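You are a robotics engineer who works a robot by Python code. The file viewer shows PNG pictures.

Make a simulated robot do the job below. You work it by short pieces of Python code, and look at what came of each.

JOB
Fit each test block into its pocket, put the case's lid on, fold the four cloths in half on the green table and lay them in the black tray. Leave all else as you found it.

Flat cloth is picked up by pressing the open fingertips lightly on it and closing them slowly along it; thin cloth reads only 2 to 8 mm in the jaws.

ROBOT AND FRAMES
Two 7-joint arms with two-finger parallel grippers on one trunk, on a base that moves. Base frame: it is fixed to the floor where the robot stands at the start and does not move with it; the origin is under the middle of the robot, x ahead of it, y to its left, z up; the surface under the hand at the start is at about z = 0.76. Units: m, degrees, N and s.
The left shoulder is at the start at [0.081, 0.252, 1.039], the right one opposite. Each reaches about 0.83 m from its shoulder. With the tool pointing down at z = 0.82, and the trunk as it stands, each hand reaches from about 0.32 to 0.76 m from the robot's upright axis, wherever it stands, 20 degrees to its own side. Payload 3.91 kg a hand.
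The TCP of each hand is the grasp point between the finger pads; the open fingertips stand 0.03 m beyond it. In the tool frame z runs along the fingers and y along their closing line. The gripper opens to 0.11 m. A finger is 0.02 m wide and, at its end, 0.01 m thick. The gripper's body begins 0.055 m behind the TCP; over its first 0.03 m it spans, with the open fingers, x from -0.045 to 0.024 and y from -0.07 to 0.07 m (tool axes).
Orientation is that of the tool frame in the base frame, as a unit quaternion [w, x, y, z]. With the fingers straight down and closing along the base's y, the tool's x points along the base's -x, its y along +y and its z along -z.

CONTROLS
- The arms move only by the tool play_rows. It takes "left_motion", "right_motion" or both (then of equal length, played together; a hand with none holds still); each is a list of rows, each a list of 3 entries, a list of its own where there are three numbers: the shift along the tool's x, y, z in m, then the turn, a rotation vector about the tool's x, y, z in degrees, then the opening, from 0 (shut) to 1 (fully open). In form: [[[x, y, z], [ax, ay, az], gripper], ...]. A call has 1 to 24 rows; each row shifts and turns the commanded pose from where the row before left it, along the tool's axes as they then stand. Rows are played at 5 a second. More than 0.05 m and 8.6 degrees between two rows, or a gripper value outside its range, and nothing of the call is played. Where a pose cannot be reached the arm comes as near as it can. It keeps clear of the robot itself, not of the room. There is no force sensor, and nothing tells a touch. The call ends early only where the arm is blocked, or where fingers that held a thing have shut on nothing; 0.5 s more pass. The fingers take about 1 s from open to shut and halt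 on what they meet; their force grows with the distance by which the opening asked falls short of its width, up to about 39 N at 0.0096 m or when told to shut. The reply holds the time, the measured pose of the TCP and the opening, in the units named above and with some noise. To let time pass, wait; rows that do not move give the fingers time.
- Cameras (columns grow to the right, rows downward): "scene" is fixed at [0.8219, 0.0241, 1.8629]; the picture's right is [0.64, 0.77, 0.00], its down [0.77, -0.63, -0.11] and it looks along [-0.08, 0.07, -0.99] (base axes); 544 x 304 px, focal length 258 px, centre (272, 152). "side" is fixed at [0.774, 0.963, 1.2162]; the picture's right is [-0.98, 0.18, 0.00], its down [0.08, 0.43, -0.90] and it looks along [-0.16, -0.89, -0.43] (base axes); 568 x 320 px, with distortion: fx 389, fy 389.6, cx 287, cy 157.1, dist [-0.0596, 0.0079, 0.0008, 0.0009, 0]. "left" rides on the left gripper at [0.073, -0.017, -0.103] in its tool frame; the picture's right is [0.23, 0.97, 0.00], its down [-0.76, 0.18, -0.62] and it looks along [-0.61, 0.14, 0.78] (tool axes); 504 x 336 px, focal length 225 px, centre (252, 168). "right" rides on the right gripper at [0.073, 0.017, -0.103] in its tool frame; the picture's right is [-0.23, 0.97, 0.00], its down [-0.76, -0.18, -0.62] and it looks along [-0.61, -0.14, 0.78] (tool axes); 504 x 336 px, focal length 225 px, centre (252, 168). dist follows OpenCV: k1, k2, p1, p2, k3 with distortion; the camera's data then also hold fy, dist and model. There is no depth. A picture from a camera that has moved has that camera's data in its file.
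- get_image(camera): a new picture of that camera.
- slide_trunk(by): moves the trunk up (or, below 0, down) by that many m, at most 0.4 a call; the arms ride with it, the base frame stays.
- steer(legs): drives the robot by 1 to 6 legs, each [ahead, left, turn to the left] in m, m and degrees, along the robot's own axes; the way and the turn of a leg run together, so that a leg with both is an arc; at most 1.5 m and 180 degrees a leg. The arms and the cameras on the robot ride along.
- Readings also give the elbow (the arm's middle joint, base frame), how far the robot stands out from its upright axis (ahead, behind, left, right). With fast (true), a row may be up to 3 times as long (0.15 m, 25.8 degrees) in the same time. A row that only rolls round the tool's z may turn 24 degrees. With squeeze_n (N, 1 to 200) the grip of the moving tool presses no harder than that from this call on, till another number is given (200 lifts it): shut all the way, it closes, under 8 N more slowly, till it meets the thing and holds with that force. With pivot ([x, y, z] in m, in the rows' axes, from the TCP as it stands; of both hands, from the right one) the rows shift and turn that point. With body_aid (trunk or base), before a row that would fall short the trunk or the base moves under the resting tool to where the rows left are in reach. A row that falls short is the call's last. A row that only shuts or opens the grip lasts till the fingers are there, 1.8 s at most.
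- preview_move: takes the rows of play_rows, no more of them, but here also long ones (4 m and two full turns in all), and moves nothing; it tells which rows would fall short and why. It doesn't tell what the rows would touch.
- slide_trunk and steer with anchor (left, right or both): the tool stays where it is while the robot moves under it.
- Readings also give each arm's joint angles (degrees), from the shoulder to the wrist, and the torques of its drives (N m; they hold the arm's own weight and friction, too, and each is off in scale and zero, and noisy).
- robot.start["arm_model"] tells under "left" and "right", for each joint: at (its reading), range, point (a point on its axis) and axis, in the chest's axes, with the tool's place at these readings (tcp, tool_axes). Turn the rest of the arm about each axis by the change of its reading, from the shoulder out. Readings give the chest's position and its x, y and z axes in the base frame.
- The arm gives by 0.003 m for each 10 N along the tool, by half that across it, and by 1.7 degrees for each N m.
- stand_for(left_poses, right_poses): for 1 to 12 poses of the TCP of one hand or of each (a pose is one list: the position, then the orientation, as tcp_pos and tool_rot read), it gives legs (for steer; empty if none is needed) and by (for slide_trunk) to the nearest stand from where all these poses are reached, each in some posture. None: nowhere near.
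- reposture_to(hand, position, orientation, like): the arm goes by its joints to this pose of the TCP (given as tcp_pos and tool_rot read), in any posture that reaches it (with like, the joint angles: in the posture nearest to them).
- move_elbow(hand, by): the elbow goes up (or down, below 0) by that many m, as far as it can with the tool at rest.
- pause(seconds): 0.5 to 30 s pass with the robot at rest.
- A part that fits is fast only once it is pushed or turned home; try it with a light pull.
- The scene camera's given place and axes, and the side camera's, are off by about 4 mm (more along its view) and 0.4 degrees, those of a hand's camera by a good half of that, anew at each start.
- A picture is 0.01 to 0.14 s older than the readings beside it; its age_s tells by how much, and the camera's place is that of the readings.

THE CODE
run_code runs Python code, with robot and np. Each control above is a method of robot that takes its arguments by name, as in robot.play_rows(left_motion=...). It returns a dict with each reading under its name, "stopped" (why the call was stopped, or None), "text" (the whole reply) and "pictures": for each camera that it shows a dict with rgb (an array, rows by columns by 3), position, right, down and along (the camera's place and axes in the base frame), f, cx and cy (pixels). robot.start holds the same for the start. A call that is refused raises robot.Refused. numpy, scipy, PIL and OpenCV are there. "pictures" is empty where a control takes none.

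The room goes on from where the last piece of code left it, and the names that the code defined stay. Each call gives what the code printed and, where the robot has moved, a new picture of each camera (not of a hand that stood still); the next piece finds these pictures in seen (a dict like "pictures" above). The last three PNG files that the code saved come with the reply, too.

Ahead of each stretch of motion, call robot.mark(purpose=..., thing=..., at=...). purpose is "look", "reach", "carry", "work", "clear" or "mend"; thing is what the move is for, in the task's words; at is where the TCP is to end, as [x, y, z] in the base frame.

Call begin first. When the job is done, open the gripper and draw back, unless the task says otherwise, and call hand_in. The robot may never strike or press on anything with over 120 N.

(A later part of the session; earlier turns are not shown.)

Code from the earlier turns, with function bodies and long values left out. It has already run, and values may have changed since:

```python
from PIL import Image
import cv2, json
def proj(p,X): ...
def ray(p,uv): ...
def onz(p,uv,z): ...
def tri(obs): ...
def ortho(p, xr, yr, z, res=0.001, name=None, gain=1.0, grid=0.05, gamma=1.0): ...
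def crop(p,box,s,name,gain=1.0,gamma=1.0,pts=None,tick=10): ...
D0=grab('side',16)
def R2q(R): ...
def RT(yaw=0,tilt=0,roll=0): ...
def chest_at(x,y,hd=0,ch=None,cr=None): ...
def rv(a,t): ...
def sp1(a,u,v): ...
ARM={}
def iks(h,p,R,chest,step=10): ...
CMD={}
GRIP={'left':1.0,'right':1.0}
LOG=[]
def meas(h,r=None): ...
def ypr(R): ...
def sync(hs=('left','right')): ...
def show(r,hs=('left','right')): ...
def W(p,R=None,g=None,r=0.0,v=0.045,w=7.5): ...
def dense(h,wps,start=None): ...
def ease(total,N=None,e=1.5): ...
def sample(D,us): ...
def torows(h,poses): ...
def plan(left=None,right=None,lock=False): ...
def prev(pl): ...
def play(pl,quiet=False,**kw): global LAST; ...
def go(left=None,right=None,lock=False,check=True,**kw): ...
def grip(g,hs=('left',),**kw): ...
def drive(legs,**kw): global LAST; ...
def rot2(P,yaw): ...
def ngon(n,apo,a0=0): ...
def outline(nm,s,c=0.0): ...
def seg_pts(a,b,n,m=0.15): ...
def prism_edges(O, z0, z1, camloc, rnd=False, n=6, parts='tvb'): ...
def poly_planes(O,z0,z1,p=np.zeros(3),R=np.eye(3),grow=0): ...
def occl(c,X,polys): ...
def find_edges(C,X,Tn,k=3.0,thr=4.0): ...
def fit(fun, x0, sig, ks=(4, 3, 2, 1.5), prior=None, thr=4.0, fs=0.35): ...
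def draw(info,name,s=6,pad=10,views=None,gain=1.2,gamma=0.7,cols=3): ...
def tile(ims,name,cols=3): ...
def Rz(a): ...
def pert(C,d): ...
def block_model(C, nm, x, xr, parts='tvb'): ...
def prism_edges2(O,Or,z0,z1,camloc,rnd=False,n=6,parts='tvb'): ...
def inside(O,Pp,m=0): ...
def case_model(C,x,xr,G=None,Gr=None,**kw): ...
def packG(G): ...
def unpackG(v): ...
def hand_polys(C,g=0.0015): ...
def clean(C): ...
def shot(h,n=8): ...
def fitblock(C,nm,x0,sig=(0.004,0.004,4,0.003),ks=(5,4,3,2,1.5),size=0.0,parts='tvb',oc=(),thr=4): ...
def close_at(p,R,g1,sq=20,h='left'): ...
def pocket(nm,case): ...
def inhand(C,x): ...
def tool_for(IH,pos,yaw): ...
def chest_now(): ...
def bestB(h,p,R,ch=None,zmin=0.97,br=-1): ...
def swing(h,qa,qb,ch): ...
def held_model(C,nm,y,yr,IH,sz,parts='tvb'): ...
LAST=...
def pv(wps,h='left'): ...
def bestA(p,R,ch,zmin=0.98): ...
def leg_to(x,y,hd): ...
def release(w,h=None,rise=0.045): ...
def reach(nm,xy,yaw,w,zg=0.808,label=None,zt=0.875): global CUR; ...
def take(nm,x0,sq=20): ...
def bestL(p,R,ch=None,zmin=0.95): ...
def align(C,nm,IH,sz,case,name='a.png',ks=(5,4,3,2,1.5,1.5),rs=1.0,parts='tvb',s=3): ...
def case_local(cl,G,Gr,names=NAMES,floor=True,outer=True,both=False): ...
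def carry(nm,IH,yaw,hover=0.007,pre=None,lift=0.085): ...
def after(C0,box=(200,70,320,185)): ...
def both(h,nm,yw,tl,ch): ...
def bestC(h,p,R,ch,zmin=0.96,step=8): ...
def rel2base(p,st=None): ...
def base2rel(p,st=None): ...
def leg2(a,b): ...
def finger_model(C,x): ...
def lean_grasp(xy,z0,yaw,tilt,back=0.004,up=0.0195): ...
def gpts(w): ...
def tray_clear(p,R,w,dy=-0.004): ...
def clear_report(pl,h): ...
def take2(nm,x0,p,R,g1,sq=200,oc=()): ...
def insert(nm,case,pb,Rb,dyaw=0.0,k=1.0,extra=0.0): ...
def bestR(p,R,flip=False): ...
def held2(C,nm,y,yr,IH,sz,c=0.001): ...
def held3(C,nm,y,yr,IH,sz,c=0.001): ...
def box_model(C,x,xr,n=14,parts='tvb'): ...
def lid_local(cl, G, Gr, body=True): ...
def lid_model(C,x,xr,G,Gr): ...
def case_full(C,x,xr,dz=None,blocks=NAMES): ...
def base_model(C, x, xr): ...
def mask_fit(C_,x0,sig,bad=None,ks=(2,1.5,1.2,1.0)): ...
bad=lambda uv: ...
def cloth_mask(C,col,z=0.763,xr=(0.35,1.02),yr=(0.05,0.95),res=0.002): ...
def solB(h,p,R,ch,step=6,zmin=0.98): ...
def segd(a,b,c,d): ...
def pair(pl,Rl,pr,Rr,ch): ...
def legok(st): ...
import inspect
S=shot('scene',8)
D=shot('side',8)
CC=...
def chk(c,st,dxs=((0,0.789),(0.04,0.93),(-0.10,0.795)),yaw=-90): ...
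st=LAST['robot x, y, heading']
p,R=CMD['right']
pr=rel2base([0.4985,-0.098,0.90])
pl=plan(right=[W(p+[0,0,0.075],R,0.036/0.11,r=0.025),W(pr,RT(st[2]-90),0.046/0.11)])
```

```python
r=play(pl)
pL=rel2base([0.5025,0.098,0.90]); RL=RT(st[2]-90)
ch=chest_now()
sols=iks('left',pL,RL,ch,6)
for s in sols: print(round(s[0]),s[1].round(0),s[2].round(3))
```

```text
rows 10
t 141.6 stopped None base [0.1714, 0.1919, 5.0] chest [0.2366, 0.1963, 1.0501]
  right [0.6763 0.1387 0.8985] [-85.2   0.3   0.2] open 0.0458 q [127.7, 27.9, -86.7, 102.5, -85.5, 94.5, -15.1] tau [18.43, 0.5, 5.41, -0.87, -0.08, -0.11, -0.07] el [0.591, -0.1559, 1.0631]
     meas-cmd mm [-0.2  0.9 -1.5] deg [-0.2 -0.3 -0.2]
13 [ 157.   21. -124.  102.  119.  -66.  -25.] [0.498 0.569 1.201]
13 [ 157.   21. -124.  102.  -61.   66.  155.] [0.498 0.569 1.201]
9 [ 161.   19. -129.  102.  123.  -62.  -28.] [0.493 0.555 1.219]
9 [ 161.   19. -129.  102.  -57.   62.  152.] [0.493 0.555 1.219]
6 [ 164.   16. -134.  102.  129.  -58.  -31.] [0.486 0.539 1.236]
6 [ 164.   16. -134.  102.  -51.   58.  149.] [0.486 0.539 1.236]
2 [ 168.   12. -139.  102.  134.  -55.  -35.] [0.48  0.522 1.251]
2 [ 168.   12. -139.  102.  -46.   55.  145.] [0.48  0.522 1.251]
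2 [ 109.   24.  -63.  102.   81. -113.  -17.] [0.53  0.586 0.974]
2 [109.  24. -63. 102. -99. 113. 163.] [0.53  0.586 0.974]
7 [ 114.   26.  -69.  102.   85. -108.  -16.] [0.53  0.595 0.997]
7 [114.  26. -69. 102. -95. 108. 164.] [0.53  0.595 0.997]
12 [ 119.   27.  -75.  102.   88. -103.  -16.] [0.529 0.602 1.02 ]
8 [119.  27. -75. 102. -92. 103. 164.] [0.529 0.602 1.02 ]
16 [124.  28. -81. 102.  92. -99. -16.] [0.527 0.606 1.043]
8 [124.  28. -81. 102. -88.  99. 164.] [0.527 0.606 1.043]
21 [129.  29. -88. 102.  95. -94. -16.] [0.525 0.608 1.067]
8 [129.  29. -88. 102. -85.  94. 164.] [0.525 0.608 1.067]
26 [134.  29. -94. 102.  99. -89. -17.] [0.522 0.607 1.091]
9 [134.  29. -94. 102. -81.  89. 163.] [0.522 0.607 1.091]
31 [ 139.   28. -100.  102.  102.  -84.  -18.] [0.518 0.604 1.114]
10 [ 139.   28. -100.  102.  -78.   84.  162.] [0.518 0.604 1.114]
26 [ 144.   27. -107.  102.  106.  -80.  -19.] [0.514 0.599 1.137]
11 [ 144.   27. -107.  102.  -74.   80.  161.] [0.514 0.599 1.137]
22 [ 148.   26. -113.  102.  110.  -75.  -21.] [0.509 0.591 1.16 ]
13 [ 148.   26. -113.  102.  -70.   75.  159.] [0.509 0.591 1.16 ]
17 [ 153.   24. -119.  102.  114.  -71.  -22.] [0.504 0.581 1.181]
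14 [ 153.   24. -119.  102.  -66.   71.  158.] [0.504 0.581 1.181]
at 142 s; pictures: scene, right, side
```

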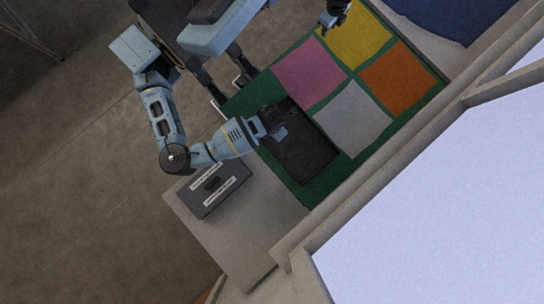

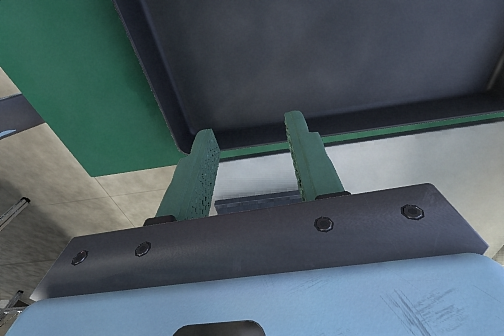

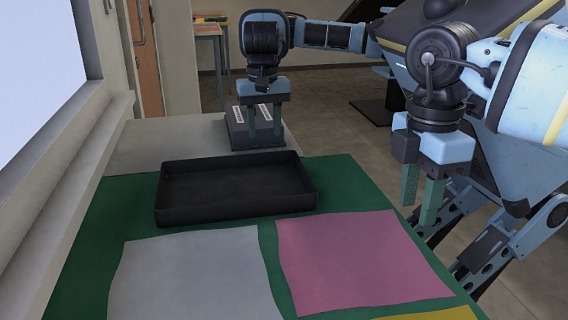

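```python
pL=rel2base([0.5025,0.104,0.92]); RL=RT(st[2]-90)
robot.mark(purpose='reach',thing='pink cloth',at=pL.tolist())
try:
    r=robot.reposture_to(hand='left',position=pL.tolist(),orientation=list(map(float,R2q(RL))),like=[134,29,-94,102,99,-89,-17])
    LAST=r; CMD['left']=(pL,RL); show(r); print(r['text'][:300])
except robot.Refused as e:
    print('refused',e)
```

```text
t 149.1 stopped None base [0.1714, 0.1919, 5.0] chest [0.2361, 0.1964, 1.0524]
  left [0.6602 0.3453 0.9192] [-84.6   2.9   0.6] open 0.0398 q [-47.5, 147.7, 90.2, 104.0, 98.9, -90.2, -17.4] tau [17.91, 0.49, 7.71, -1.47, 0.02, 0.0, -0.09] el [0.5109, 0.625, 1.088]
     meas-cmd mm [-2.7  6.  -0.8] deg [-2.8 -0.9  0.4]
  right [0.6758 0.1386 0.8989] [-85.2   0.2   0.3] open 0.0458 q [127.4, 28.0, -86.8, 102.6, -85.8, 94.2, -15.2] tau [19.25, -0.47, 5.31, -0.99, -0.05, -0.03, -0.08] el [0.5909, -0.157, 1.0641]
     meas-cmd mm [-0.7  0.8 -1.1] deg [-0.1 -0.3 -0.2]
time_s: 149.1
left_tcp_pos: [0.6602, 0.3453, 0.9192]
left_tool_rot: [0.022, 0.673, 0.74, -0.013]
left_opening: 0.0398
left_joint angles: [-47.5, 147.7, 90.2, 104.0, 98.9, -90.2, -17.4]
left_joint torques: [17.91, 0.49, 7.71, -1.47, 0.02, 0.0, -0.09]
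left_elbow: [0.5109, 0.625, 1.088]
right_tcp_pos:
at 149 s; pictures: scene, left, side
```

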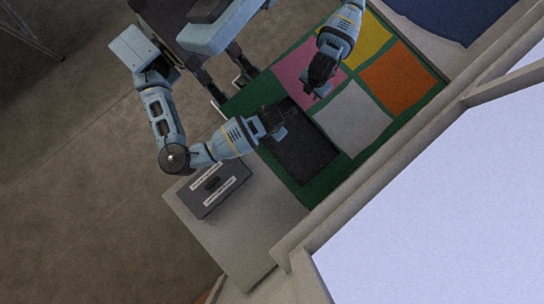

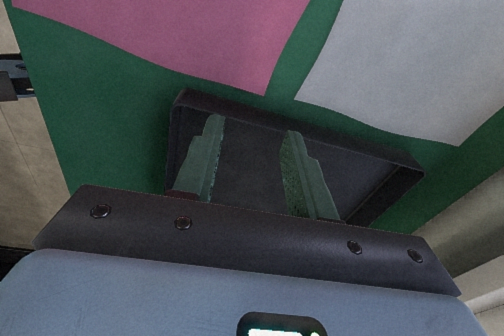

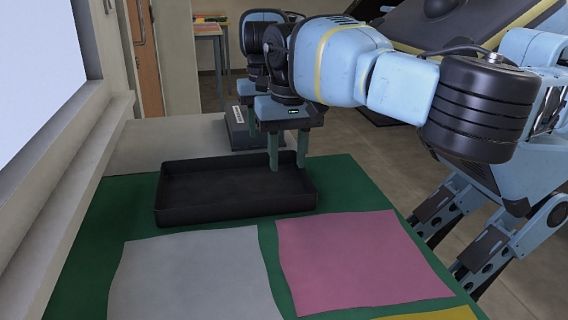

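```python
print(ARM['left']['rng'].round(0).tolist(), ARM['right']['rng'].round(0).tolist())
def solA(h,p,R,ch,step=8,zmin=0.98):
    o=[s for s in iks(h,p,R,ch,step) if s[2][2]>zmin and s[1][5]<0 and s[1][0]<30 and s[1][2]>30 and s[1][4]>0]
    return max(o,key=lambda s:s[0]) if o else None
def pairA(pl,Rl,pr,Rr,ch,full=False):
    a=solA('left',pl,Rl,ch); b=solB('right',pr,Rr,ch,8)
    if a is None or b is None: return (0 if a is None else round(a[0]),0 if b is None else round(b[0]),0)
    wl=np.array(pl)-0.19*Rl[:,2]; wr=np.array(pr)-0.19*Rr[:,2]
    o=round(a[0]),round(b[0]),round(float(min(segd(a[2],wl,b[2],wr),segd(a[2],wl,wr,np.array(pr)),segd(wl,np.array(pl),b[2],wr))),3)
    return o+((a[1].round(0),b[1].round(0)) if full else ())
import time; t0=time.time()
res=[]
for sp,xc in((0.095,0.746),):
  for x in(0.25,0.29):
    for y in(0.35,0.39,0.43,0.47,0.52):
      for hd in(-35,-42,-50,-58):
        st_=(x,y,hd)
        if not legok(st_): continue
        ch=chest_at(*st_); o=[]
        for yy,z in((0.27,0.95),(0.135,0.80)):
            o.append(pairA([xc+sp,yy,z],RT(-178),[xc-sp,yy,z],RT(-178),ch))
        m=min(min(a[0],a[1]) for a in o); res.append((m,st_,o))
res.sort(key=lambda a:-a[0])
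for a in res[:12]: print(a)
print(time.time()-t0)
```

```text
[[-66.0, 170.0], [-23.0, 147.0], [-147.0, 147.0], [2.0, 144.0], [-164.0, 164.0], [-115.0, 115.0], [-172.0, 172.0]] [[-66.0, 170.0], [-23.0, 147.0], [-147.0, 147.0], [2.0, 144.0], [-164.0, 164.0], [-115.0, 115.0], [-172.0, 172.0]]
(6, (0.29, 0.35, -42), [(26, 6, 0.19), (7, 24, 0.19)])
(6, (0.29, 0.43, -50), [(26, 7, 0.19), (6, 22, 0.19)])
(4, (0.29, 0.52, -58), [(24, 7, 0.19), (4, 16, 0.19)])
(3, (0.29, 0.47, -58), [(27, 3, 0.19), (12, 14, 0.19)])
(2, (0.25, 0.43, -50), [(26, 2, 0.189), (6, 16, 0.19)])
(2, (0.29, 0.39, -50), [(27, 2, 0.19), (12, 18, 0.19)])
(1, (0.25, 0.35, -42), [(26, 1, 0.187), (6, 19, 0.189)])
(0, (0.25, 0.35, -35), [(16, 9, 0.186), (0, 28, 0)])
(0, (0.25, 0.35, -50), [(31, 0, 0), (17, 8, 0.19)])
(0, (0.25, 0.35, -58), [(0, 0, 0), (30, 0, 0)])
(0, (0.25, 0.39, -35), [(10, 15, 0.187), (0, 32, 0)])
(0, (0.25, 0.39, -42), [(21, 7, 0.188), (0, 23, 0)])
1.1612443923950195
at 149 s; pictures: none, as the robot has not moved
```

```python
print(robot.start['right_joint angles'],robot.start['left_joint angles'],robot.start['right_tcp_pos'],robot.start['left_tcp_pos'])
pv=None
for c,r in LOG:
    a=np.array(r['right_joint angles']+r['left_joint angles'])
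    if pv is None or np.abs(a-pv)[[0,1,2,7,8,9]].max()>14:
        stt=r['robot x, y, heading']
        print(r['time_s'],'R',np.round(a[:7]).astype(int).tolist(),base2rel(r['right_tcp_pos'],stt).round(2),'L',np.round(a[7:]).astype(int).tolist(),base2rel(r['left_tcp_pos'],stt).round(2)); pv=a
```

```text
[136.9, 20.5, -87.3, 95.4, -77.2, 96.5, -104.0] [9.2, 128.8, 32.9, 121.0, 122.2, -75.0, 45.6] [0.497, -0.0532, 0.9636] [0.4214, 0.3022, 0.9757]
5.3 R [136, 57, -84, 113, -77, 102, -122] [ 0.46 -0.27  0.97] L [-5, 115, 19, 112, 101, -62, 31] [0.45 0.43 0.81]
8.0 R [136, 57, -84, 113, -77, 102, -122] [ 0.46 -0.27  0.97] L [10, 115, 20, 111, 110, -78, 28] [0.44 0.43 0.92]
18.0 R [137, 57, -85, 113, -77, 102, -122] [ 0.46 -0.28  0.97] L [-49, 109, 80, 97, 92, -87, 26] [0.5  0.45 0.85]
22.8 R [137, 57, -85, 113, -76, 102, -122] [ 0.46 -0.28  0.97] L [-40, 66, 73, 112, 83, -90, 27] [0.28 0.6  0.81]
26.6 R [137, 57, -85, 113, -76, 102, -122] [ 0.46 -0.28  0.97] L [-38, 93, 77, 111, 93, -95, 0] [0.42 0.49 0.89]
29.5 R [137, 57, -85, 113, -77, 102, -122] [ 0.46 -0.28  0.97] L [-49, 122, 53, 46, 117, -101, 2] [0.46 0.6  0.79]
41.6 R [137, 57, -85, 113, -77, 102, -122] [ 0.46 -0.28  0.97] L [-41, 52, 77, 113, 81, -93, 3] [0.19 0.63 0.81]
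46.5 R [137, 57, -85, 113, -76, 102, -122] [ 0.46 -0.28  0.97] L [-50, 126, 80, 94, 94, -85, 43] [0.55 0.33 0.84]
52.6 R [137, 57, -85, 113, -76, 102, -122] [ 0.46 -0.28  0.97] L [-39, 57, 78, 89, 81, -93, -48] [0.17 0.74 0.81]
56.9 R [137, 57, -85, 113, -76, 102, -122] [ 0.46 -0.28  0.97] L [-47, 102, 79, 113, 91, -87, 26] [0.44 0.42 0.84]
62.4 R [137, 57, -85, 113, -76, 102, -122] [ 0.46 -0.28  0.97] L [-37, 69, 74, 69, 83, -90, -16] [0.21 0.79 0.81]
66.6 R [137, 57, -85, 113, -76, 102, -122] [ 0.46 -0.28  0.97] L [-39, 93, 71, 110, 91, -88, 45] [0.42 0.48 0.84]
70.8 R [131, 28, -92, 97, -110, 86, -98] [ 0.61 -0.13  0.91] L [-33, 104, 83, 132, 105, -98, 57] [0.37 0.33 0.94]
85.6 R [120, 14, -95, 60, -114, 70, -116] [ 0.73 -0.12  0.81] L [-33, 104, 83, 132, 105, -98, 56] [0.37 0.33 0.94]
88.3 R [128, 32, -92, 86, -111, 80, -111] [ 0.67 -0.19  0.9 ] L [-33, 104, 83, 132, 105, -98, 56] [0.37 0.33 0.94]
90.9 R [120, 14, -91, 53, -100, 76, -140] [ 0.71 -0.14  0.81] L [-33, 104, 83, 132, 105, -98, 56] [0.37 0.33 0.94]
96.0 R [125, 100, -92, 105, -92, 77, -171] [ 0.4  -0.59  0.85] L [-33, 104, 83, 132, 105, -98, 56] [0.37 0.33 0.94]
102.2 R [119, 20, -92, 60, -116, 77, -105] [ 0.72 -0.21  0.81] L [-33, 104, 84, 132, 105, -98, 56] [0.37 0.33 0.94]
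106.4 R [120, 86, -90, 123, -116, 78, -110] [ 0.47 -0.46  0.85] L [-33, 103, 83, 132, 105, -98, 56] [0.37 0.33 0.94]
111.5 R [127, 27, -90, 86, -109, 83, -110] [ 0.65 -0.15  0.9 ] L [-33, 104, 84, 132, 105, -98, 56] [0.37 0.33 0.94]
116.0 R [118, 8, -90, 40, -109, 68, -135] [ 0.77 -0.15  0.81] L [-33, 104, 84, 132, 105, -98, 56] [0.37 0.33 0.94]
121.4 R [122, 99, -92, 122, -103, 66, -151] [ 0.43 -0.5   0.85] L [-33, 104, 84, 132, 105, -98, 56] [0.37 0.33 0.94]
127.4 R [122, 32, -85, 30, -94, 90, -92] [ 0.68 -0.45  0.84] L [-33, 104, 84, 132, 105, -98, 56] [0.37 0.33 0.94]
131.3 R [125, 72, -87, 109, -88, 94, -51] [ 0.47 -0.4   0.88] L [-33, 104, 84, 132, 105, -98, 56] [0.37 0.33 0.94]
141.6 R [128, 28, -87, 102, -86, 94, -15] [ 0.5 -0.1  0.9] L [-33, 104, 84, 132, 105, -98, 56] [0.37 0.33 0.94]
at 149 s; pictures: none, as the robot has not moved
```

```python
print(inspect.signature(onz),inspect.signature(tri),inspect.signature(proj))
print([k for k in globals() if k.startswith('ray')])
crop(D,(400,60,568,320),4,'a.png',gain=1.5,gamma=0.8)
crop(D0,(400,0,568,260),4,'b.png',gain=1.5,gamma=0.8)
crop(S,(130,0,300,130),6,'c.png',gain=1.5,gamma=0.8)
```

```text
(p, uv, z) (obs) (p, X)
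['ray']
at 149 s; pictures: a.png, b.png, c.png
```

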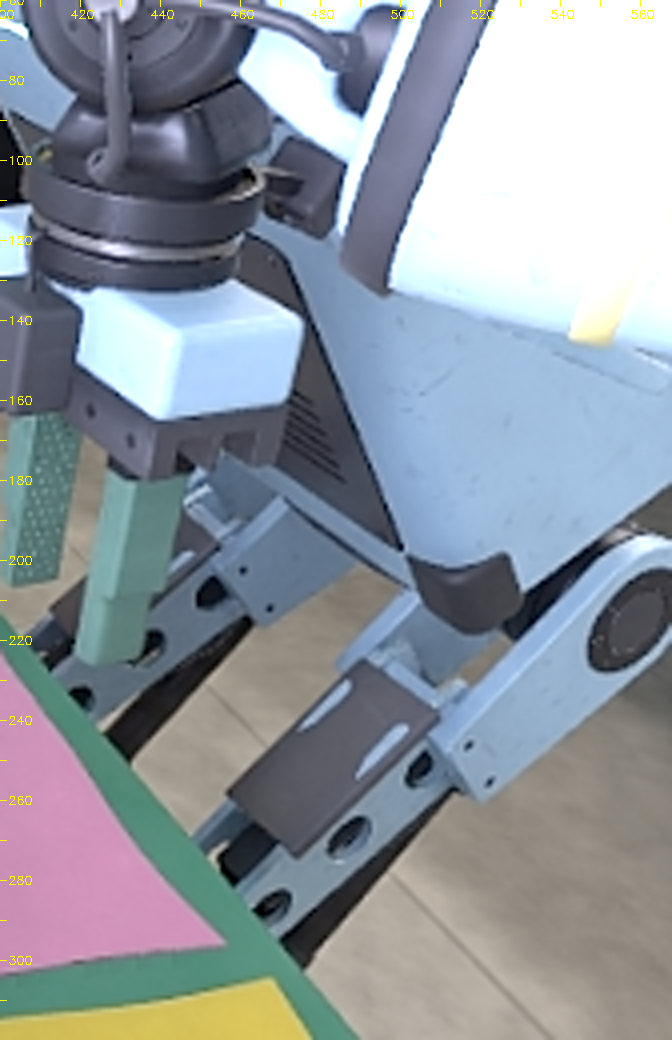

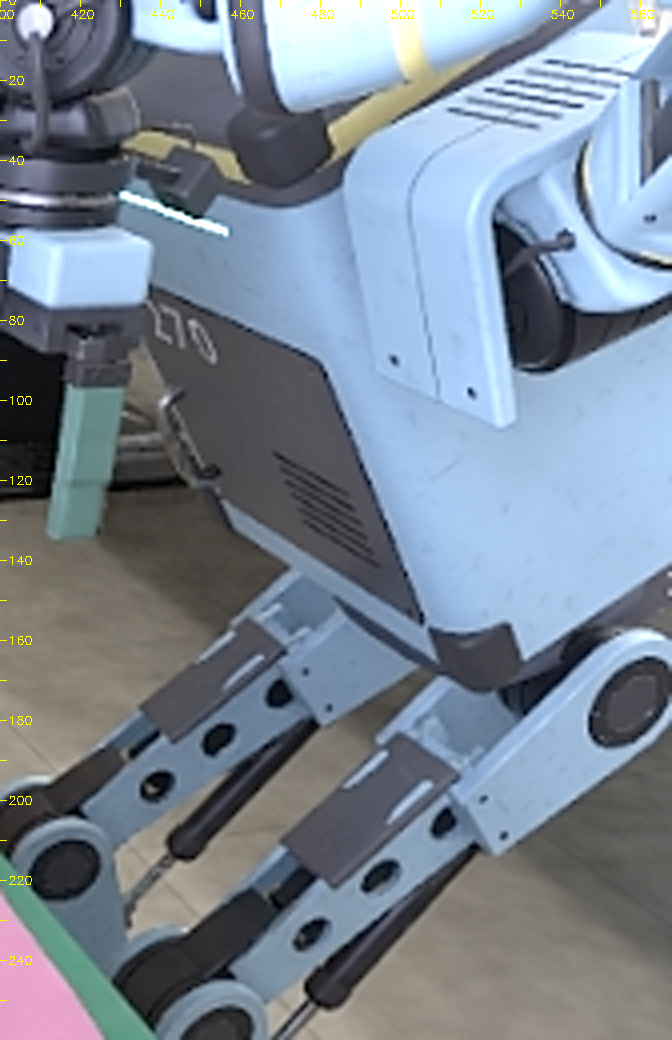

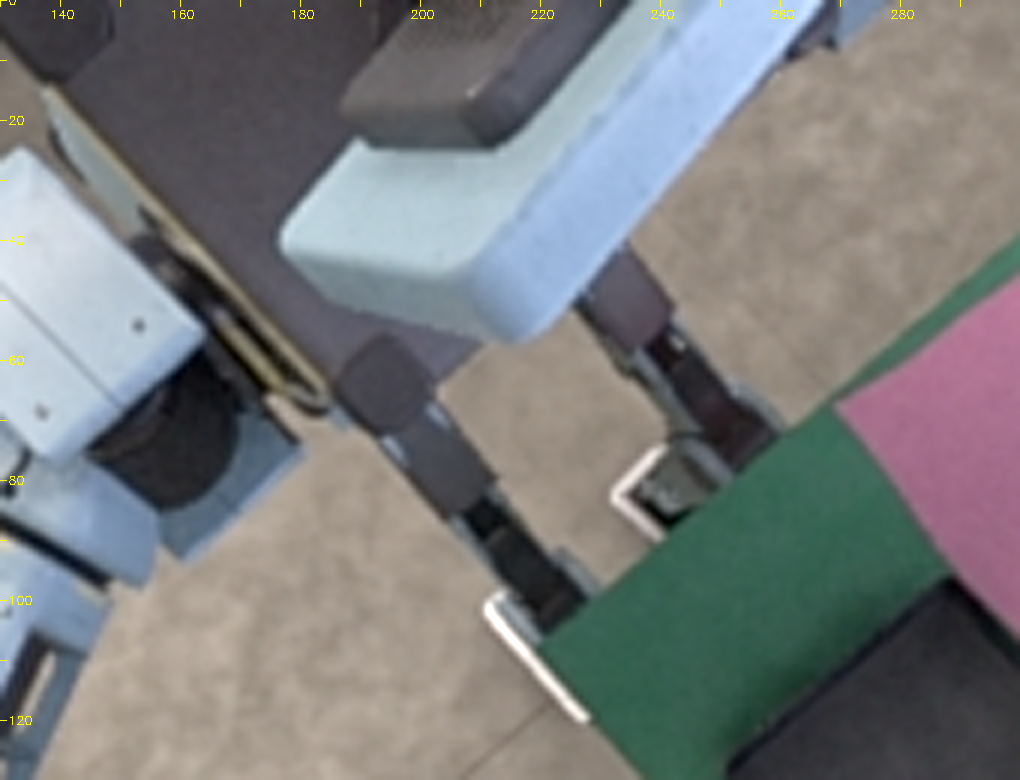

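```python
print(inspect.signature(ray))
def relray(p,uv,st_):
    d=ray(p,uv); d=np.array(d[-1] if isinstance(d,tuple) else d,float).ravel()
    o=base2rel(np.array(p['position']),st_); dd=np.r_[rot2(d[:2],-st_[2]),d[2]]; return o,dd/np.linalg.norm(dd)
def tri2(rs):
    A=sum(np.eye(3)-np.outer(d,d) for o,d in rs); b=sum((np.eye(3)-np.outer(d,d))@o for o,d in rs); X=np.linalg.solve(A,b)
    return X.round(3),[round(float(np.linalg.norm(np.cross(X-o,d))),4) for o,d in rs]
for n,a,b in [('corner',(507,157),(502,199)),('cbottom',(521,172),(518,218)),('panel top',(480,90),(471,125)),('thigh low',(482,222),(475,274)),('thigh top',(498,184),(491,225)),('hip',(557,176),(557,215)),('hole',(478,233),(469,286))]:
    print(n,tri2([relray(D0,a,(0,0,0)),relray(D,b,(0.1714,0.192,5.0))]))
```

```text
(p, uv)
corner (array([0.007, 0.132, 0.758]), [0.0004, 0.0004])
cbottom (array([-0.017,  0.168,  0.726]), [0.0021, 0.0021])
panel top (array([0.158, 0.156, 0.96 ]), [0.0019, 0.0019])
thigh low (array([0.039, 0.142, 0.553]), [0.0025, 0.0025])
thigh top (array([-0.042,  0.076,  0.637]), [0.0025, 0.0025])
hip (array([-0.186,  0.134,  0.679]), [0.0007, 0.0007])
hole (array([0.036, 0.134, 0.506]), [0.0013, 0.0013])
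at 149 s; pictures: none, as the robot has not moved
```

```python
AM=robot.start['arm_model']; print({k:(v if k!='joints' else v[:2]) for k,v in AM['left'].items()} if isinstance(AM['left'],dict) else AM['left'])
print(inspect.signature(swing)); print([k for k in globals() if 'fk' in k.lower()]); print(ARM['left'].keys())
```

```text
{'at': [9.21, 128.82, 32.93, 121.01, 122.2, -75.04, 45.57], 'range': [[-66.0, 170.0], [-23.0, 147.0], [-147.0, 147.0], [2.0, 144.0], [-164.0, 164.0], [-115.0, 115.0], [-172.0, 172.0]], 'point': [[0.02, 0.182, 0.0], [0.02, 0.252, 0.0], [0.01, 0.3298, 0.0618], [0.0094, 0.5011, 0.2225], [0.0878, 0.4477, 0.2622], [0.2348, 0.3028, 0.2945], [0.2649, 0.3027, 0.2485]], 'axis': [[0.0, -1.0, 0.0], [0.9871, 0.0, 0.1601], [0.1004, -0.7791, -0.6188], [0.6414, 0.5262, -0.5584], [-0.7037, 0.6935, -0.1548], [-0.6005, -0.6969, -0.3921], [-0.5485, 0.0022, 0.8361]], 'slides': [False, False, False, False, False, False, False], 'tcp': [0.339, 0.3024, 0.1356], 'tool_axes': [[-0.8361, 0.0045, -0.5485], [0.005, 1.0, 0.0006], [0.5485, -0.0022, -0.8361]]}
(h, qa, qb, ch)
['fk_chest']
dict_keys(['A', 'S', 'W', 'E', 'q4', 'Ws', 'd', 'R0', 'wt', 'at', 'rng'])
at 149 s; pictures: none, as the robot has not moved
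```

```python
def FK(h,q,ch):
    m=AM[h]; P=np.array(m['point']); A=np.array(m['axis']); A/=np.linalg.norm(A,axis=1)[:,None]
    pts=np.vstack([P,m['tcp']]); R=np.array(m['tool_axes']).T; A=A.copy()
    for i in range(7):
        Ri=rv(A[i],np.radians(q[i]-m['at'][i])); c=pts[i].copy()
        pts[i+1:]=(pts[i+1:]-c)@Ri.T+c; A[i+1:]=A[i+1:]@Ri.T; R=Ri@R
    c,cr=ch; return pts@cr.T+c, cr@R
ch0=chest_at(0,0,0)
def pathinfo(qa,qb,v=False):
    qa=np.array(qa,float); qb=np.array(qb,float); o=[FK('left',qa+(qb-qa)*s,ch0) for s in np.linspace(0,1,21)]
    T_=np.array([a[0][-1] for a in o]); u=T_[-1]-T_[0]; L=np.linalg.norm(u)+1e-9; u=u/L
    s=np.clip((T_-T_[0])@u,0,L); dev=np.linalg.norm(T_-T_[0]-np.outer(s,u),axis=1)
    if v:
        for a in o[::2]: print(a[0][-1].round(3),'el',a[0][3].round(3),ypr(a[1]).round(0))
    return 'dev %.3f dip %.3f rise %.3f'%(dev.max(),min(T_[0,2],T_[-1,2])-T_[:,2].min(),T_[:,2].max()-max(T_[0,2],T_[-1,2]))
print(pathinfo([-33,103.5,83.3,132,105,-98,56],[134,29,-94,102,99,-89,-17],True))
print(pathinfo([10,115,20,111,110,-78,28],[131,71,-100,97,92,-87,26],True))
print(pathinfo(LAST['left_joint angles'],[134,29,-94,102,99,-89,-17],True))
print(pathinfo(LAST['left_joint angles'],[133,90,-90,104,99,-90,-17],True))
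```

```text
[0.37  0.332 0.94 ] el [0.178 0.569 1.078] [-0.  0. -0.]
[0.37  0.377 0.937] el [0.134 0.58  1.07 ] [ 3.  1. -3.]
[0.368 0.406 0.923] el [0.103 0.585 1.04 ] [ 5.  1. -9.]
[0.373 0.41  0.899] el [0.093 0.583 0.997] [  2.   2. -17.]
[0.39  0.388 0.875] el [0.108 0.573 0.952] [ -3.   4. -25.]
[0.416 0.341 0.859] el [0.147 0.556 0.917] [-13.   9. -31.]
[0.443 0.277 0.858] el [0.202 0.531 0.903] [-26.  14. -33.]
[0.462 0.209 0.867] el [0.265 0.5   0.914] [-42.  19. -30.]
[0.473 0.149 0.879] el [0.322 0.464 0.953] [-60.  19. -21.]
[0.482 0.111 0.89 ] el [0.363 0.426 1.015] [-77.  13. -10.]
[0.5   0.102 0.903] el [0.379 0.387 1.093] [-90.   0.   0.]
dev 0.090 dip 0.046 rise 0.000
[0.44  0.433 0.916] el [0.164 0.549 1.165] [-0. -1.  0.]
[0.426 0.476 0.915] el [0.132 0.562 1.152] [ 6.  0. -1.]
[0.413 0.505 0.905] el [0.107 0.572 1.131] [11.  1. -3.]
[0.405 0.521 0.887] el [0.093 0.579 1.104] [15.  1. -5.]
[0.404 0.525 0.867] el [0.09  0.584 1.077] [16.  0. -8.]
[0.411 0.518 0.847] el [0.098 0.585 1.052] [ 16.  -1. -10.]
[0.424 0.503 0.831] el [0.115 0.584 1.032] [ 14.  -1. -11.]
[0.442 0.485 0.822] el [0.138 0.58  1.022] [ 11.  -2. -11.]
[0.462 0.468 0.821] el [0.164 0.574 1.021] [ 7. -1. -9.]
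[0.483 0.456 0.829] el [0.191 0.567 1.031] [ 3. -1. -5.]
[0.503 0.451 0.845] el [0.214 0.557 1.052] [ 0. -0.  0.]
dev 0.106 dip 0.025 rise 0.001
[0.497 0.113 0.916] el [0.372 0.405 1.086] [-89.   3.   0.]
[0.529 0.252 0.954] el [0.313 0.463 1.149] [-73.  -6.   9.]
[0.516 0.384 0.988] el [0.236 0.515 1.173] [-56.  -7.  13.]
[0.475 0.482 0.987] el [0.164 0.554 1.154] [-42.  -2.  12.]
[0.439 0.526 0.947] el [0.117 0.578 1.102] [-33.   4.   4.]
[0.433 0.51  0.891] el [0.11  0.585 1.034] [-30.  11.  -6.]
[0.457 0.441 0.849] el [0.144 0.573 0.975] [-34.  16. -15.]
[0.489 0.34  0.84 ] el [0.209 0.545 0.945] [-44.  20. -19.]
[0.507 0.233 0.857] el [0.285 0.502 0.957] [-60.  21. -17.]
[0.505 0.148 0.882] el [0.348 0.448 1.01 ] [-77.  14.  -9.]
[0.5   0.102 0.903] el [0.379 0.387 1.093] [-90.   0.   0.]
dev 0.418 dip 0.063 rise 0.077
[0.497 0.113 0.916] el [0.372 0.405 1.086] [-89.   3.   0.]
[0.527 0.211 0.954] el [0.332 0.435 1.158] [-79.  -9.   9.]
[0.53  0.319 1.005] el [0.272 0.465 1.209] [-65. -14.  18.]
[0.504 0.422 1.047] el [0.204 0.494 1.233] [-50. -13.  23.]
[0.457 0.509 1.065] el [0.137 0.521 1.229] [-37.  -9.  24.]
[0.409 0.569 1.053] el [0.082 0.543 1.203] [-28.  -4.  21.]
[0.376 0.6   1.017] el [0.048 0.562 1.161] [-23.   1.  15.]
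[0.367 0.602 0.973] el [0.037 0.575 1.114] [-21.   5.   7.]
[0.38  0.581 0.934] el [0.048 0.583 1.074] [-22.   8.   1.]
[0.405 0.547 0.912] el [0.075 0.586 1.049] [-26.  10.  -3.]
[0.433 0.511 0.908] el [0.108 0.585 1.044] [-31.  11.  -4.]
dev 0.159 dip 0.000 rise 0.149
at 149 s; pictures: none, as the robot has not moved
```

```python
qa=LAST['left_joint angles']
for rel,yaw in [((0.43,0.51,0.92),-40),((0.45,0.47,0.92),-40),((0.47,0.44,0.92),-50),((0.47,0.40,0.92),-50),((0.40,0.45,0.92),-40),((0.36,0.42,0.92),-40),((0.5,0.5,0.92),-40)]:
    ss=[s for s in iks('left',np.array(rel),RT(yaw),ch0,3) if s[1][5]<0 and s[1][4]>0 and 105<s[1][0]<160 and s[1][2]<-50]
    for s in ss[::max(1,len(ss)//4)]: print(rel,s[1].round(0),pathinfo(qa,s[1]))
```

```text
(0.43, 0.51, 0.92) [ 112.   85.  -65.  104.   92. -103.  -21.] dev 0.139 dip 0.000 rise 0.135
(0.43, 0.51, 0.92) [ 137.   85.  -92.  104.   94. -101.  -21.] dev 0.151 dip 0.002 rise 0.146
(0.45, 0.47, 0.92) [ 113.   79.  -65.  105.   92. -104.  -14.] dev 0.146 dip 0.000 rise 0.127
(0.45, 0.47, 0.92) [ 125.   80.  -79.  105.   93. -102.  -14.] dev 0.155 dip 0.003 rise 0.130
(0.45, 0.47, 0.92) [138.  80. -94. 105.  95. -99. -14.] dev 0.162 dip 0.008 rise 0.133
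(0.45, 0.47, 0.92) [ 150.   79. -108.  105.   97.  -97.  -15.] dev 0.168 dip 0.016 rise 0.136
(0.47, 0.44, 0.92) [ 105.   72.  -56.  104.   89. -108.  -20.] dev 0.163 dip 0.003 rise 0.120
(0.47, 0.44, 0.92) [ 112.   74.  -64.  104.   91. -105.  -20.] dev 0.166 dip 0.005 rise 0.121
(0.47, 0.44, 0.92) [ 120.   74.  -73.  104.   92. -103.  -20.] dev 0.170 dip 0.007 rise 0.122
(0.47, 0.44, 0.92) [ 128.   75.  -83.  104.   94. -100.  -20.] dev 0.174 dip 0.010 rise 0.123
(0.47, 0.44, 0.92) [137.  75. -94. 104.  96. -98. -20.] dev 0.178 dip 0.015 rise 0.125
(0.47, 0.44, 0.92) [ 145.   75. -104.  104.   97.  -96.  -20.] dev 0.180 dip 0.020 rise 0.125
(0.47, 0.44, 0.92) [ 153.   74. -113.  104.   99.  -93.  -21.] dev 0.182 dip 0.026 rise 0.124
(0.47, 0.4, 0.92) [ 110.   70.  -62.  108.   91. -107.  -13.] dev 0.182 dip 0.008 rise 0.112
(0.47, 0.4, 0.92) [ 124.   71.  -78.  108.   94. -102.  -13.] dev 0.187 dip 0.012 rise 0.115
(0.47, 0.4, 0.92) [138.  72. -96. 108.  97. -97. -13.] dev 0.192 dip 0.019 rise 0.116
(0.47, 0.4, 0.92) [ 152.   71. -113.  108.  100.  -92.  -14.] dev 0.195 dip 0.028 rise 0.115
(0.4, 0.45, 0.92) [ 125.   86.  -78.  118.   96. -101.   -8.] dev 0.143 dip 0.000 rise 0.128
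(0.5, 0.5, 0.92) [ 106.   70.  -55.   90.   84. -109.  -23.] dev 0.170 dip 0.006 rise 0.135
(0.5, 0.5, 0.92) [ 117.   72.  -70.   90.   88. -104.  -23.] dev 0.173 dip 0.011 rise 0.134
(0.5, 0.5, 0.92) [ 131.   73.  -87.   90.   92. -100.  -23.] dev 0.178 dip 0.019 rise 0.134
(0.5, 0.5, 0.92) [ 145.   73. -105.   90.   96.  -95.  -23.] dev 0.180 dip 0.030 rise 0.133
(0.5, 0.5, 0.92) [ 157.   71. -121.   90.  100.  -91.  -24.] dev 0.178 dip 0.043 rise 0.128
at 149 s; pictures: none, as the robot has not moved
```

```python
st=LAST['robot x, y, heading']
pL=rel2base([0.45,0.47,0.92]); RL=RT(st[2]-40)
robot.mark(purpose='mend',thing='left arm posture for the cloths',at=pL.tolist())
try:
    r=robot.reposture_to(hand='left',position=pL.tolist(),orientation=list(map(float,R2q(RL))),like=[125,80,-79,105,93,-102,-14])
    LAST=r; CMD['left']=(pL,RL); show(r)
except robot.Refused as e:
    print('refused',e)
```

```text
t 156.0 stopped None base [0.1714, 0.1919, 5.0] chest [0.2361, 0.1964, 1.0521]
  left [0.5783 0.6997 0.92  ] [-34.7   0.1  -0.3] open 0.0398 q [119.7, 80.6, -73.8, 105.9, 93.1, -102.1, -14.0] tau [9.66, 0.25, 7.87, -0.6, 0.03, -0.07, -0.01] el [0.287, 0.7781, 1.044]
     meas-cmd mm [-0.4  0.4  0. ] deg [-0.3  0.1  0.3]
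  right [0.6758 0.1387 0.899 ] [-85.2   0.2   0.3] open 0.0458 q [127.4, 28.0, -86.6, 102.6, -85.8, 94.3, -15.1] tau [18.94, -0.07, 4.9, -1.17, -0.05, -0.07, -0.1] el [0.5909, -0.157, 1.0641]
     meas-cmd mm [-0.7  0.9 -1. ] deg [-0.1 -0.3 -0.2]
at 156 s; pictures: scene, left, side
```

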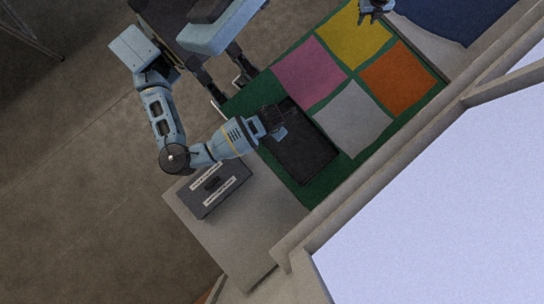

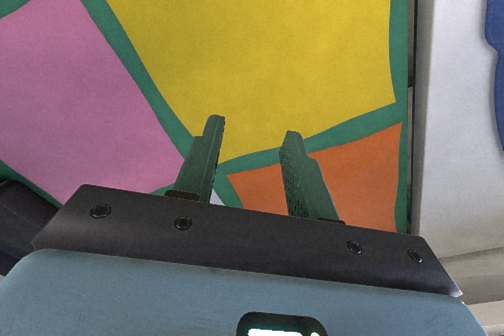

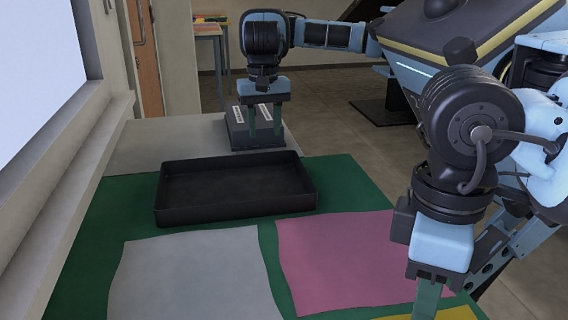

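```python
robot.mark(purpose='reach',thing='pink cloth',at=[0.5585,0.352,0.90])
lg=leg_to(0.06,0.45,0); print(lg)
r=drive([lg],anchor='left'); print(r['stopped'])
```

```text
[-0.10006755740061046, 0.2627969258483906, -5.0]
t 162.2 stopped None base [0.0648, 0.4484, -0.2] chest [0.1252, 0.4497, 1.0562]
  left [0.578  0.701  0.9205] [-34.9   0.1  -0.1] open 0.0398 q [120.6, 48.5, -75.2, 104.2, 91.5, -102.7, 20.7] tau [16.49, 0.23, 7.68, 0.15, 0.05, -0.03, -0.06] el [0.384, 0.9311, 1.0409]
     meas-cmd mm [0. 0. 0.] deg [0. 0. 0.]
  right [0.5591 0.3549 0.8992] [-90.    0.1   0.2] open 0.0458 q [126.8, 28.0, -87.0, 102.6, -86.2, 93.9, -15.2] tau [18.86, -0.02, 5.13, -1.44, -0.06, -0.03, -0.09] el [0.4489, 0.067, 1.066]
     meas-cmd mm [0. 0. 0.] deg [0. 0. 0.]
None
at 162 s; pictures: scene, right, side
```

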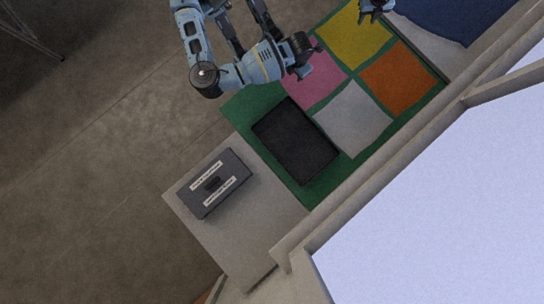

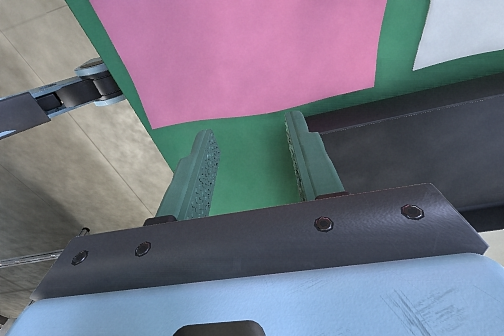

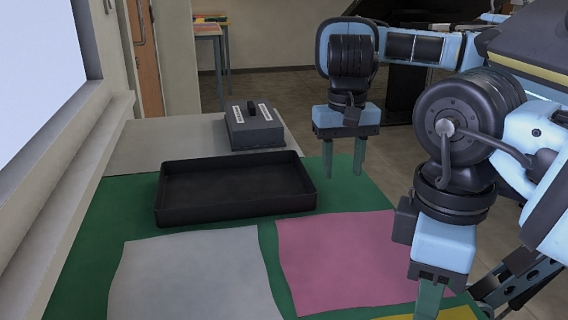

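```python
CR_=shot('right',6); CL_=shot('left',6)
a=ortho(CR_,(0.40,0.74),(0.28,0.62),0.763,0.0006,None,grid=0.02)
b=ortho(CL_,(0.40,0.74),(0.40,0.90),0.763,0.0009,None,grid=0.05)
Image.fromarray(a).save('a.png'); Image.fromarray(b).save('b.png')
for uv in [(153,128),(375,86)]: print(onz(CR_,uv,0.763))
```

```text
[0.4344 0.3298 0.763 ]
[0.6856 0.3206 0.763 ]
at 162 s; pictures: a.png, b.png
```

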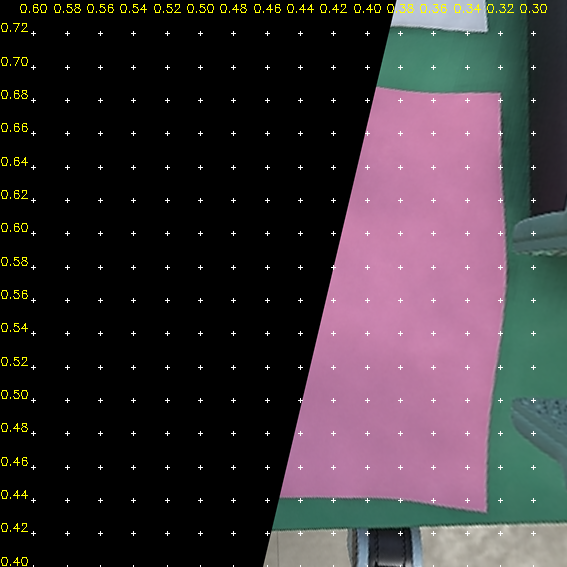

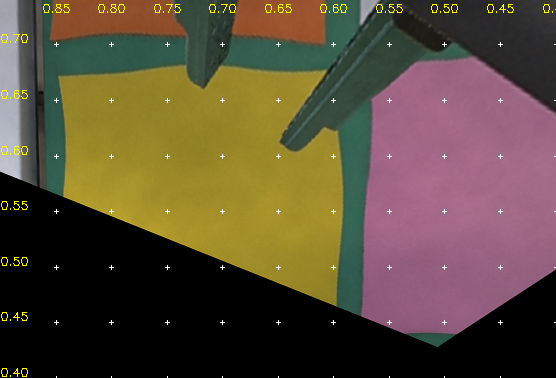

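```python
im=ortho(CR_,(0.42,0.70),(0.305,0.345),0.763,0.0002,None,grid=0).astype(float)
s=im[...,0]-im[...,1]
xs=0.70-np.arange(im.shape[0])*0.0002; ed=[]
for row in s:
    hi=np.median(row[:20]); lo=np.median(row[-20:]) 
    k=np.where(row<(hi+lo)/2)[0]
    if hi<20 or len(k)==0: ed.append(np.nan); continue
    k=k[0]; ed.append(0.345-(k-1+(row[k-1]-(hi+lo)/2)/(row[k-1]-row[k]))*0.0002)
ed=np.array(ed)
from scipy.ndimage import gaussian_filter1d
ok=np.isfinite(ed); e=gaussian_filter1d(ed[ok],10,order=1)/-0.0002
cv=np.full((400,1400,3),255,np.uint8)
for x,v in zip(xs[ok],e): cv2.circle(cv,(int((x-0.42)/0.0002),int(200-v*1000)),1,(0,0,0),-1)
for x in np.arange(0.42,0.70,0.02): cv2.putText(cv,'%.2f'%x,(int((x-0.42)/0.0002),390),0,0.4,(255,0,0),1); cv2.line(cv,(int((x-0.42)/0.0002),0),(int((x-0.42)/0.0002),380),(200,200,255),1)
Image.fromarray(cv).save('a.png')
crop(CR_,(110,0,420,160),4,'b.png',tick=0)
```

```text
at 162 s; pictures: a.png, b.png
```

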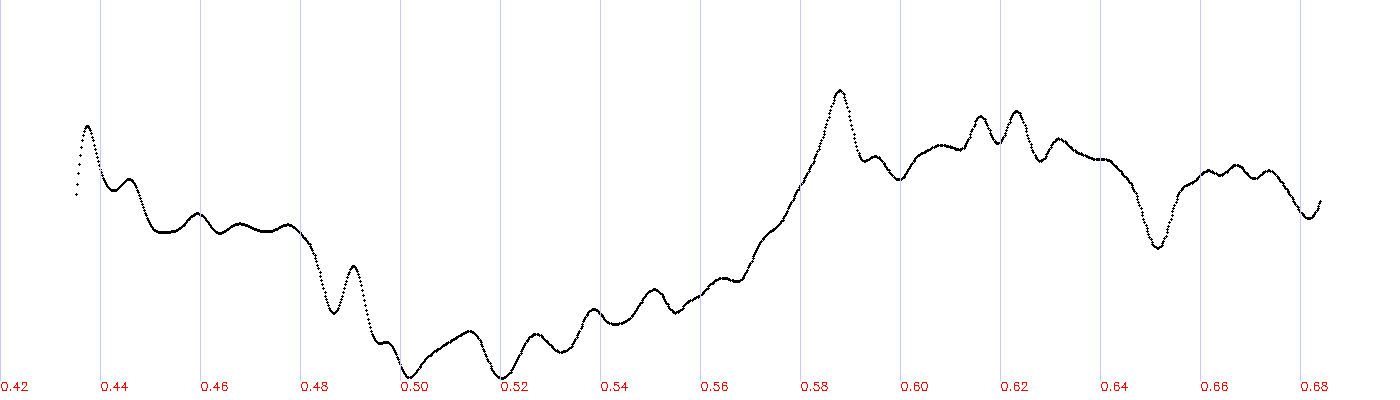

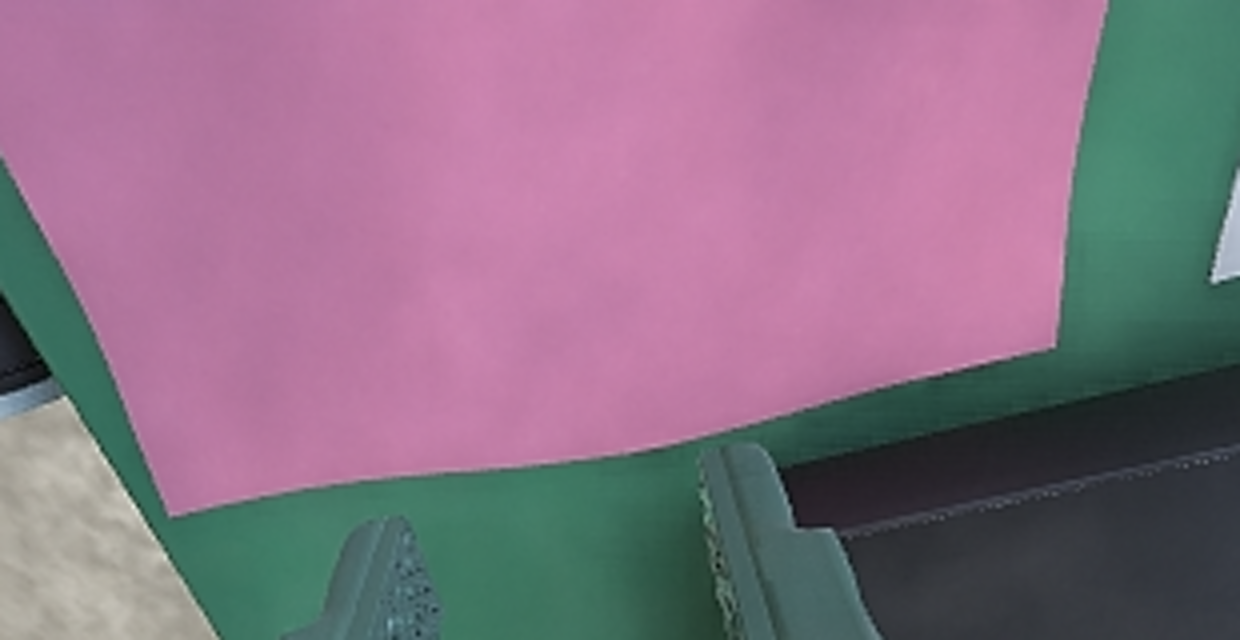

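```python
HS=('left','right')
PP={'left':np.array([0.563,0.539]),'right':np.array([0.561,0.349])}
yaw0=-90.5; G0=0.046/0.11
CUR='pink cloth'
robot.mark(purpose='reach',thing=CUR,at=[0.561,0.349,0.79])
r=go(left=[W([*PP['left'],0.84],RT(yaw0),G0,r=0.03),W([*PP['left'],0.797],RT(yaw0),G0,v=0.02)],
     right=[W([*PP['right'],0.84],RT(yaw0),G0,r=0.02),W([*PP['right'],0.797],RT(yaw0),G0,v=0.02)])
```

```text
rows 11
t 165.0 stopped None base [0.0648, 0.4484, -0.2] chest [0.1265, 0.4492, 1.0497]
  left [0.5627 0.5389 0.7971] [-90.4   0.   -0.2] open 0.0458 q [112.0, 27.0, -84.3, 101.2, 80.0, -92.4, -16.8] tau [17.1, 0.06, 7.64, 1.53, 0.01, -0.07, -0.08] el [0.448, 0.8252, 0.9789]
     meas-cmd mm [-0.3 -0.1  0.1] deg [0.  0.2 0.1]
  right [0.5613 0.349  0.7963] [-90.4   0.2   0.2] open 0.0458 q [118.0, 28.8, -91.9, 102.6, -96.0, 86.7, -15.5] tau [18.83, 0.17, 5.29, 0.09, -0.03, 0.0, -0.11] el [0.4471, 0.063, 1.008]
     meas-cmd mm [ 0.3  0.  -0.7] deg [-0.2 -0.2  0.1]
at 165 s; pictures: scene, right, left, side
```

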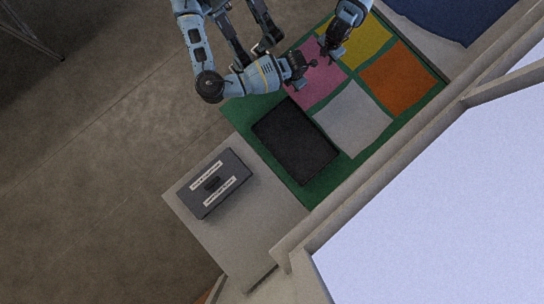

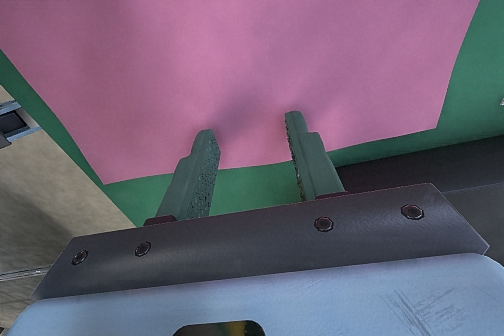

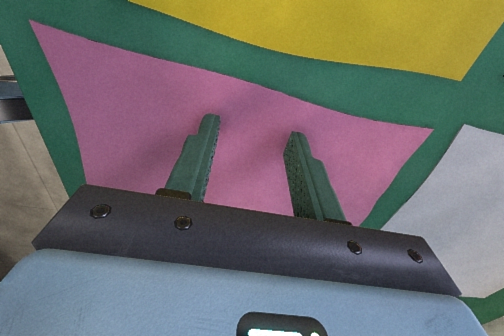

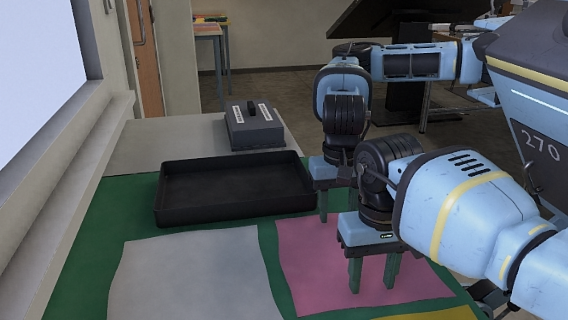

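```python
CR2=shot('right',6); CL2=shot('left',6)
def corner(C,uv,r=4):
    g=np.asarray(C['rgb'],np.float32); s=(g[...,0]-g[...,1]).astype(np.float32) if False else g[...,0].astype(np.float32)
    p=np.array([[uv]],np.float32)-0.5
    cv2.cornerSubPix(s,p,(r,r),(-1,-1),(3,40,0.001)); return p[0,0]+0.5
for a,b in [((153,128),(104,184)),((375,86),(436,128))]:
    ua,ub=corner(CR_,a),corner(CR2,b); print(ua,ub,tri([(CR_,ua),(CR2,ub)]))
for z in(0.760,0.763,0.766):
    print(z,'R',[onz(CR2,corner(CR2,u),z)[:2].round(4) for u in((104,184),(436,128))],'L',[onz(CL2,corner(CL2,u),z)[:2].round(4) for u in((29,18),(434,128))])
```

```text
[153. 128.] [104. 184.] (array([0.435 , 0.3306, 0.7643]), [array([-0.3, -0.2]), array([0.4, 0.3])])
[373.8223  86.856 ] [435.6656 128.122 ] (array([0.6859, 0.3186, 0.7598]), [array([ 0., -0.]), array([-0.1,  0. ])])
0.76 R [array([0.4303, 0.3281]), array([0.6858, 0.3187])] L [array([0.4335, 0.5736]), array([0.6876, 0.5642])]
0.763 R [array([0.4335, 0.3301]), array([0.6835, 0.321 ])] L [array([0.4359, 0.5744]), array([0.6846, 0.5652])]
0.766 R [array([0.4367, 0.3322]), array([0.6812, 0.3232])] L [array([0.4383, 0.5752]), array([0.6815, 0.5662])]
at 165 s; pictures: none, as the robot has not moved
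```

```python
def zmove(zs,n=2,dxy=None,g=None):
    pl={}
    for h in zs:
        p,R=CMD[h]; q=p.copy(); q[2]=zs[h]
        if dxy: q[:2]+=dxy[h]
        pl[h]=[(p+(q-p)*s,R,GRIP[h] if g is None else g) for s in np.linspace(0,1,n+1)[1:]]
    return play(pl)
r=zmove({'left':0.7885,'right':0.7885},3,{'left':(-0.0005,0),'right':(-0.001,0)})
```

```text
rows 3
t 165.9 stopped None base [0.0648, 0.4484, -0.2] chest [0.1262, 0.4494, 1.0497]
  left [0.5626 0.5395 0.7889] [-90.4   0.1  -0.1] open 0.0458 q [111.3, 27.0, -84.7, 101.0, 79.3, -91.7, -17.0] tau [17.55, -0.68, 7.6, 1.27, 0.0, -0.02, -0.07] el [0.4469, 0.8248, 0.9749]
     meas-cmd mm [0.1 0.5 0.4] deg [-0.1  0.1  0.1]
  right [0.5602 0.3493 0.7898] [-90.4   0.1   0.2] open 0.0458 q [117.4, 28.8, -92.3, 102.6, -96.7, 86.1, -15.5] tau [17.79, 1.15, 4.49, -0.24, -0.08, 0.09, -0.13] el [0.4469, 0.0632, 1.004]
     meas-cmd mm [0.2 0.3 1.3] deg [-0.1 -0.2  0.1]
at 166 s; pictures: scene, right, left, side
```

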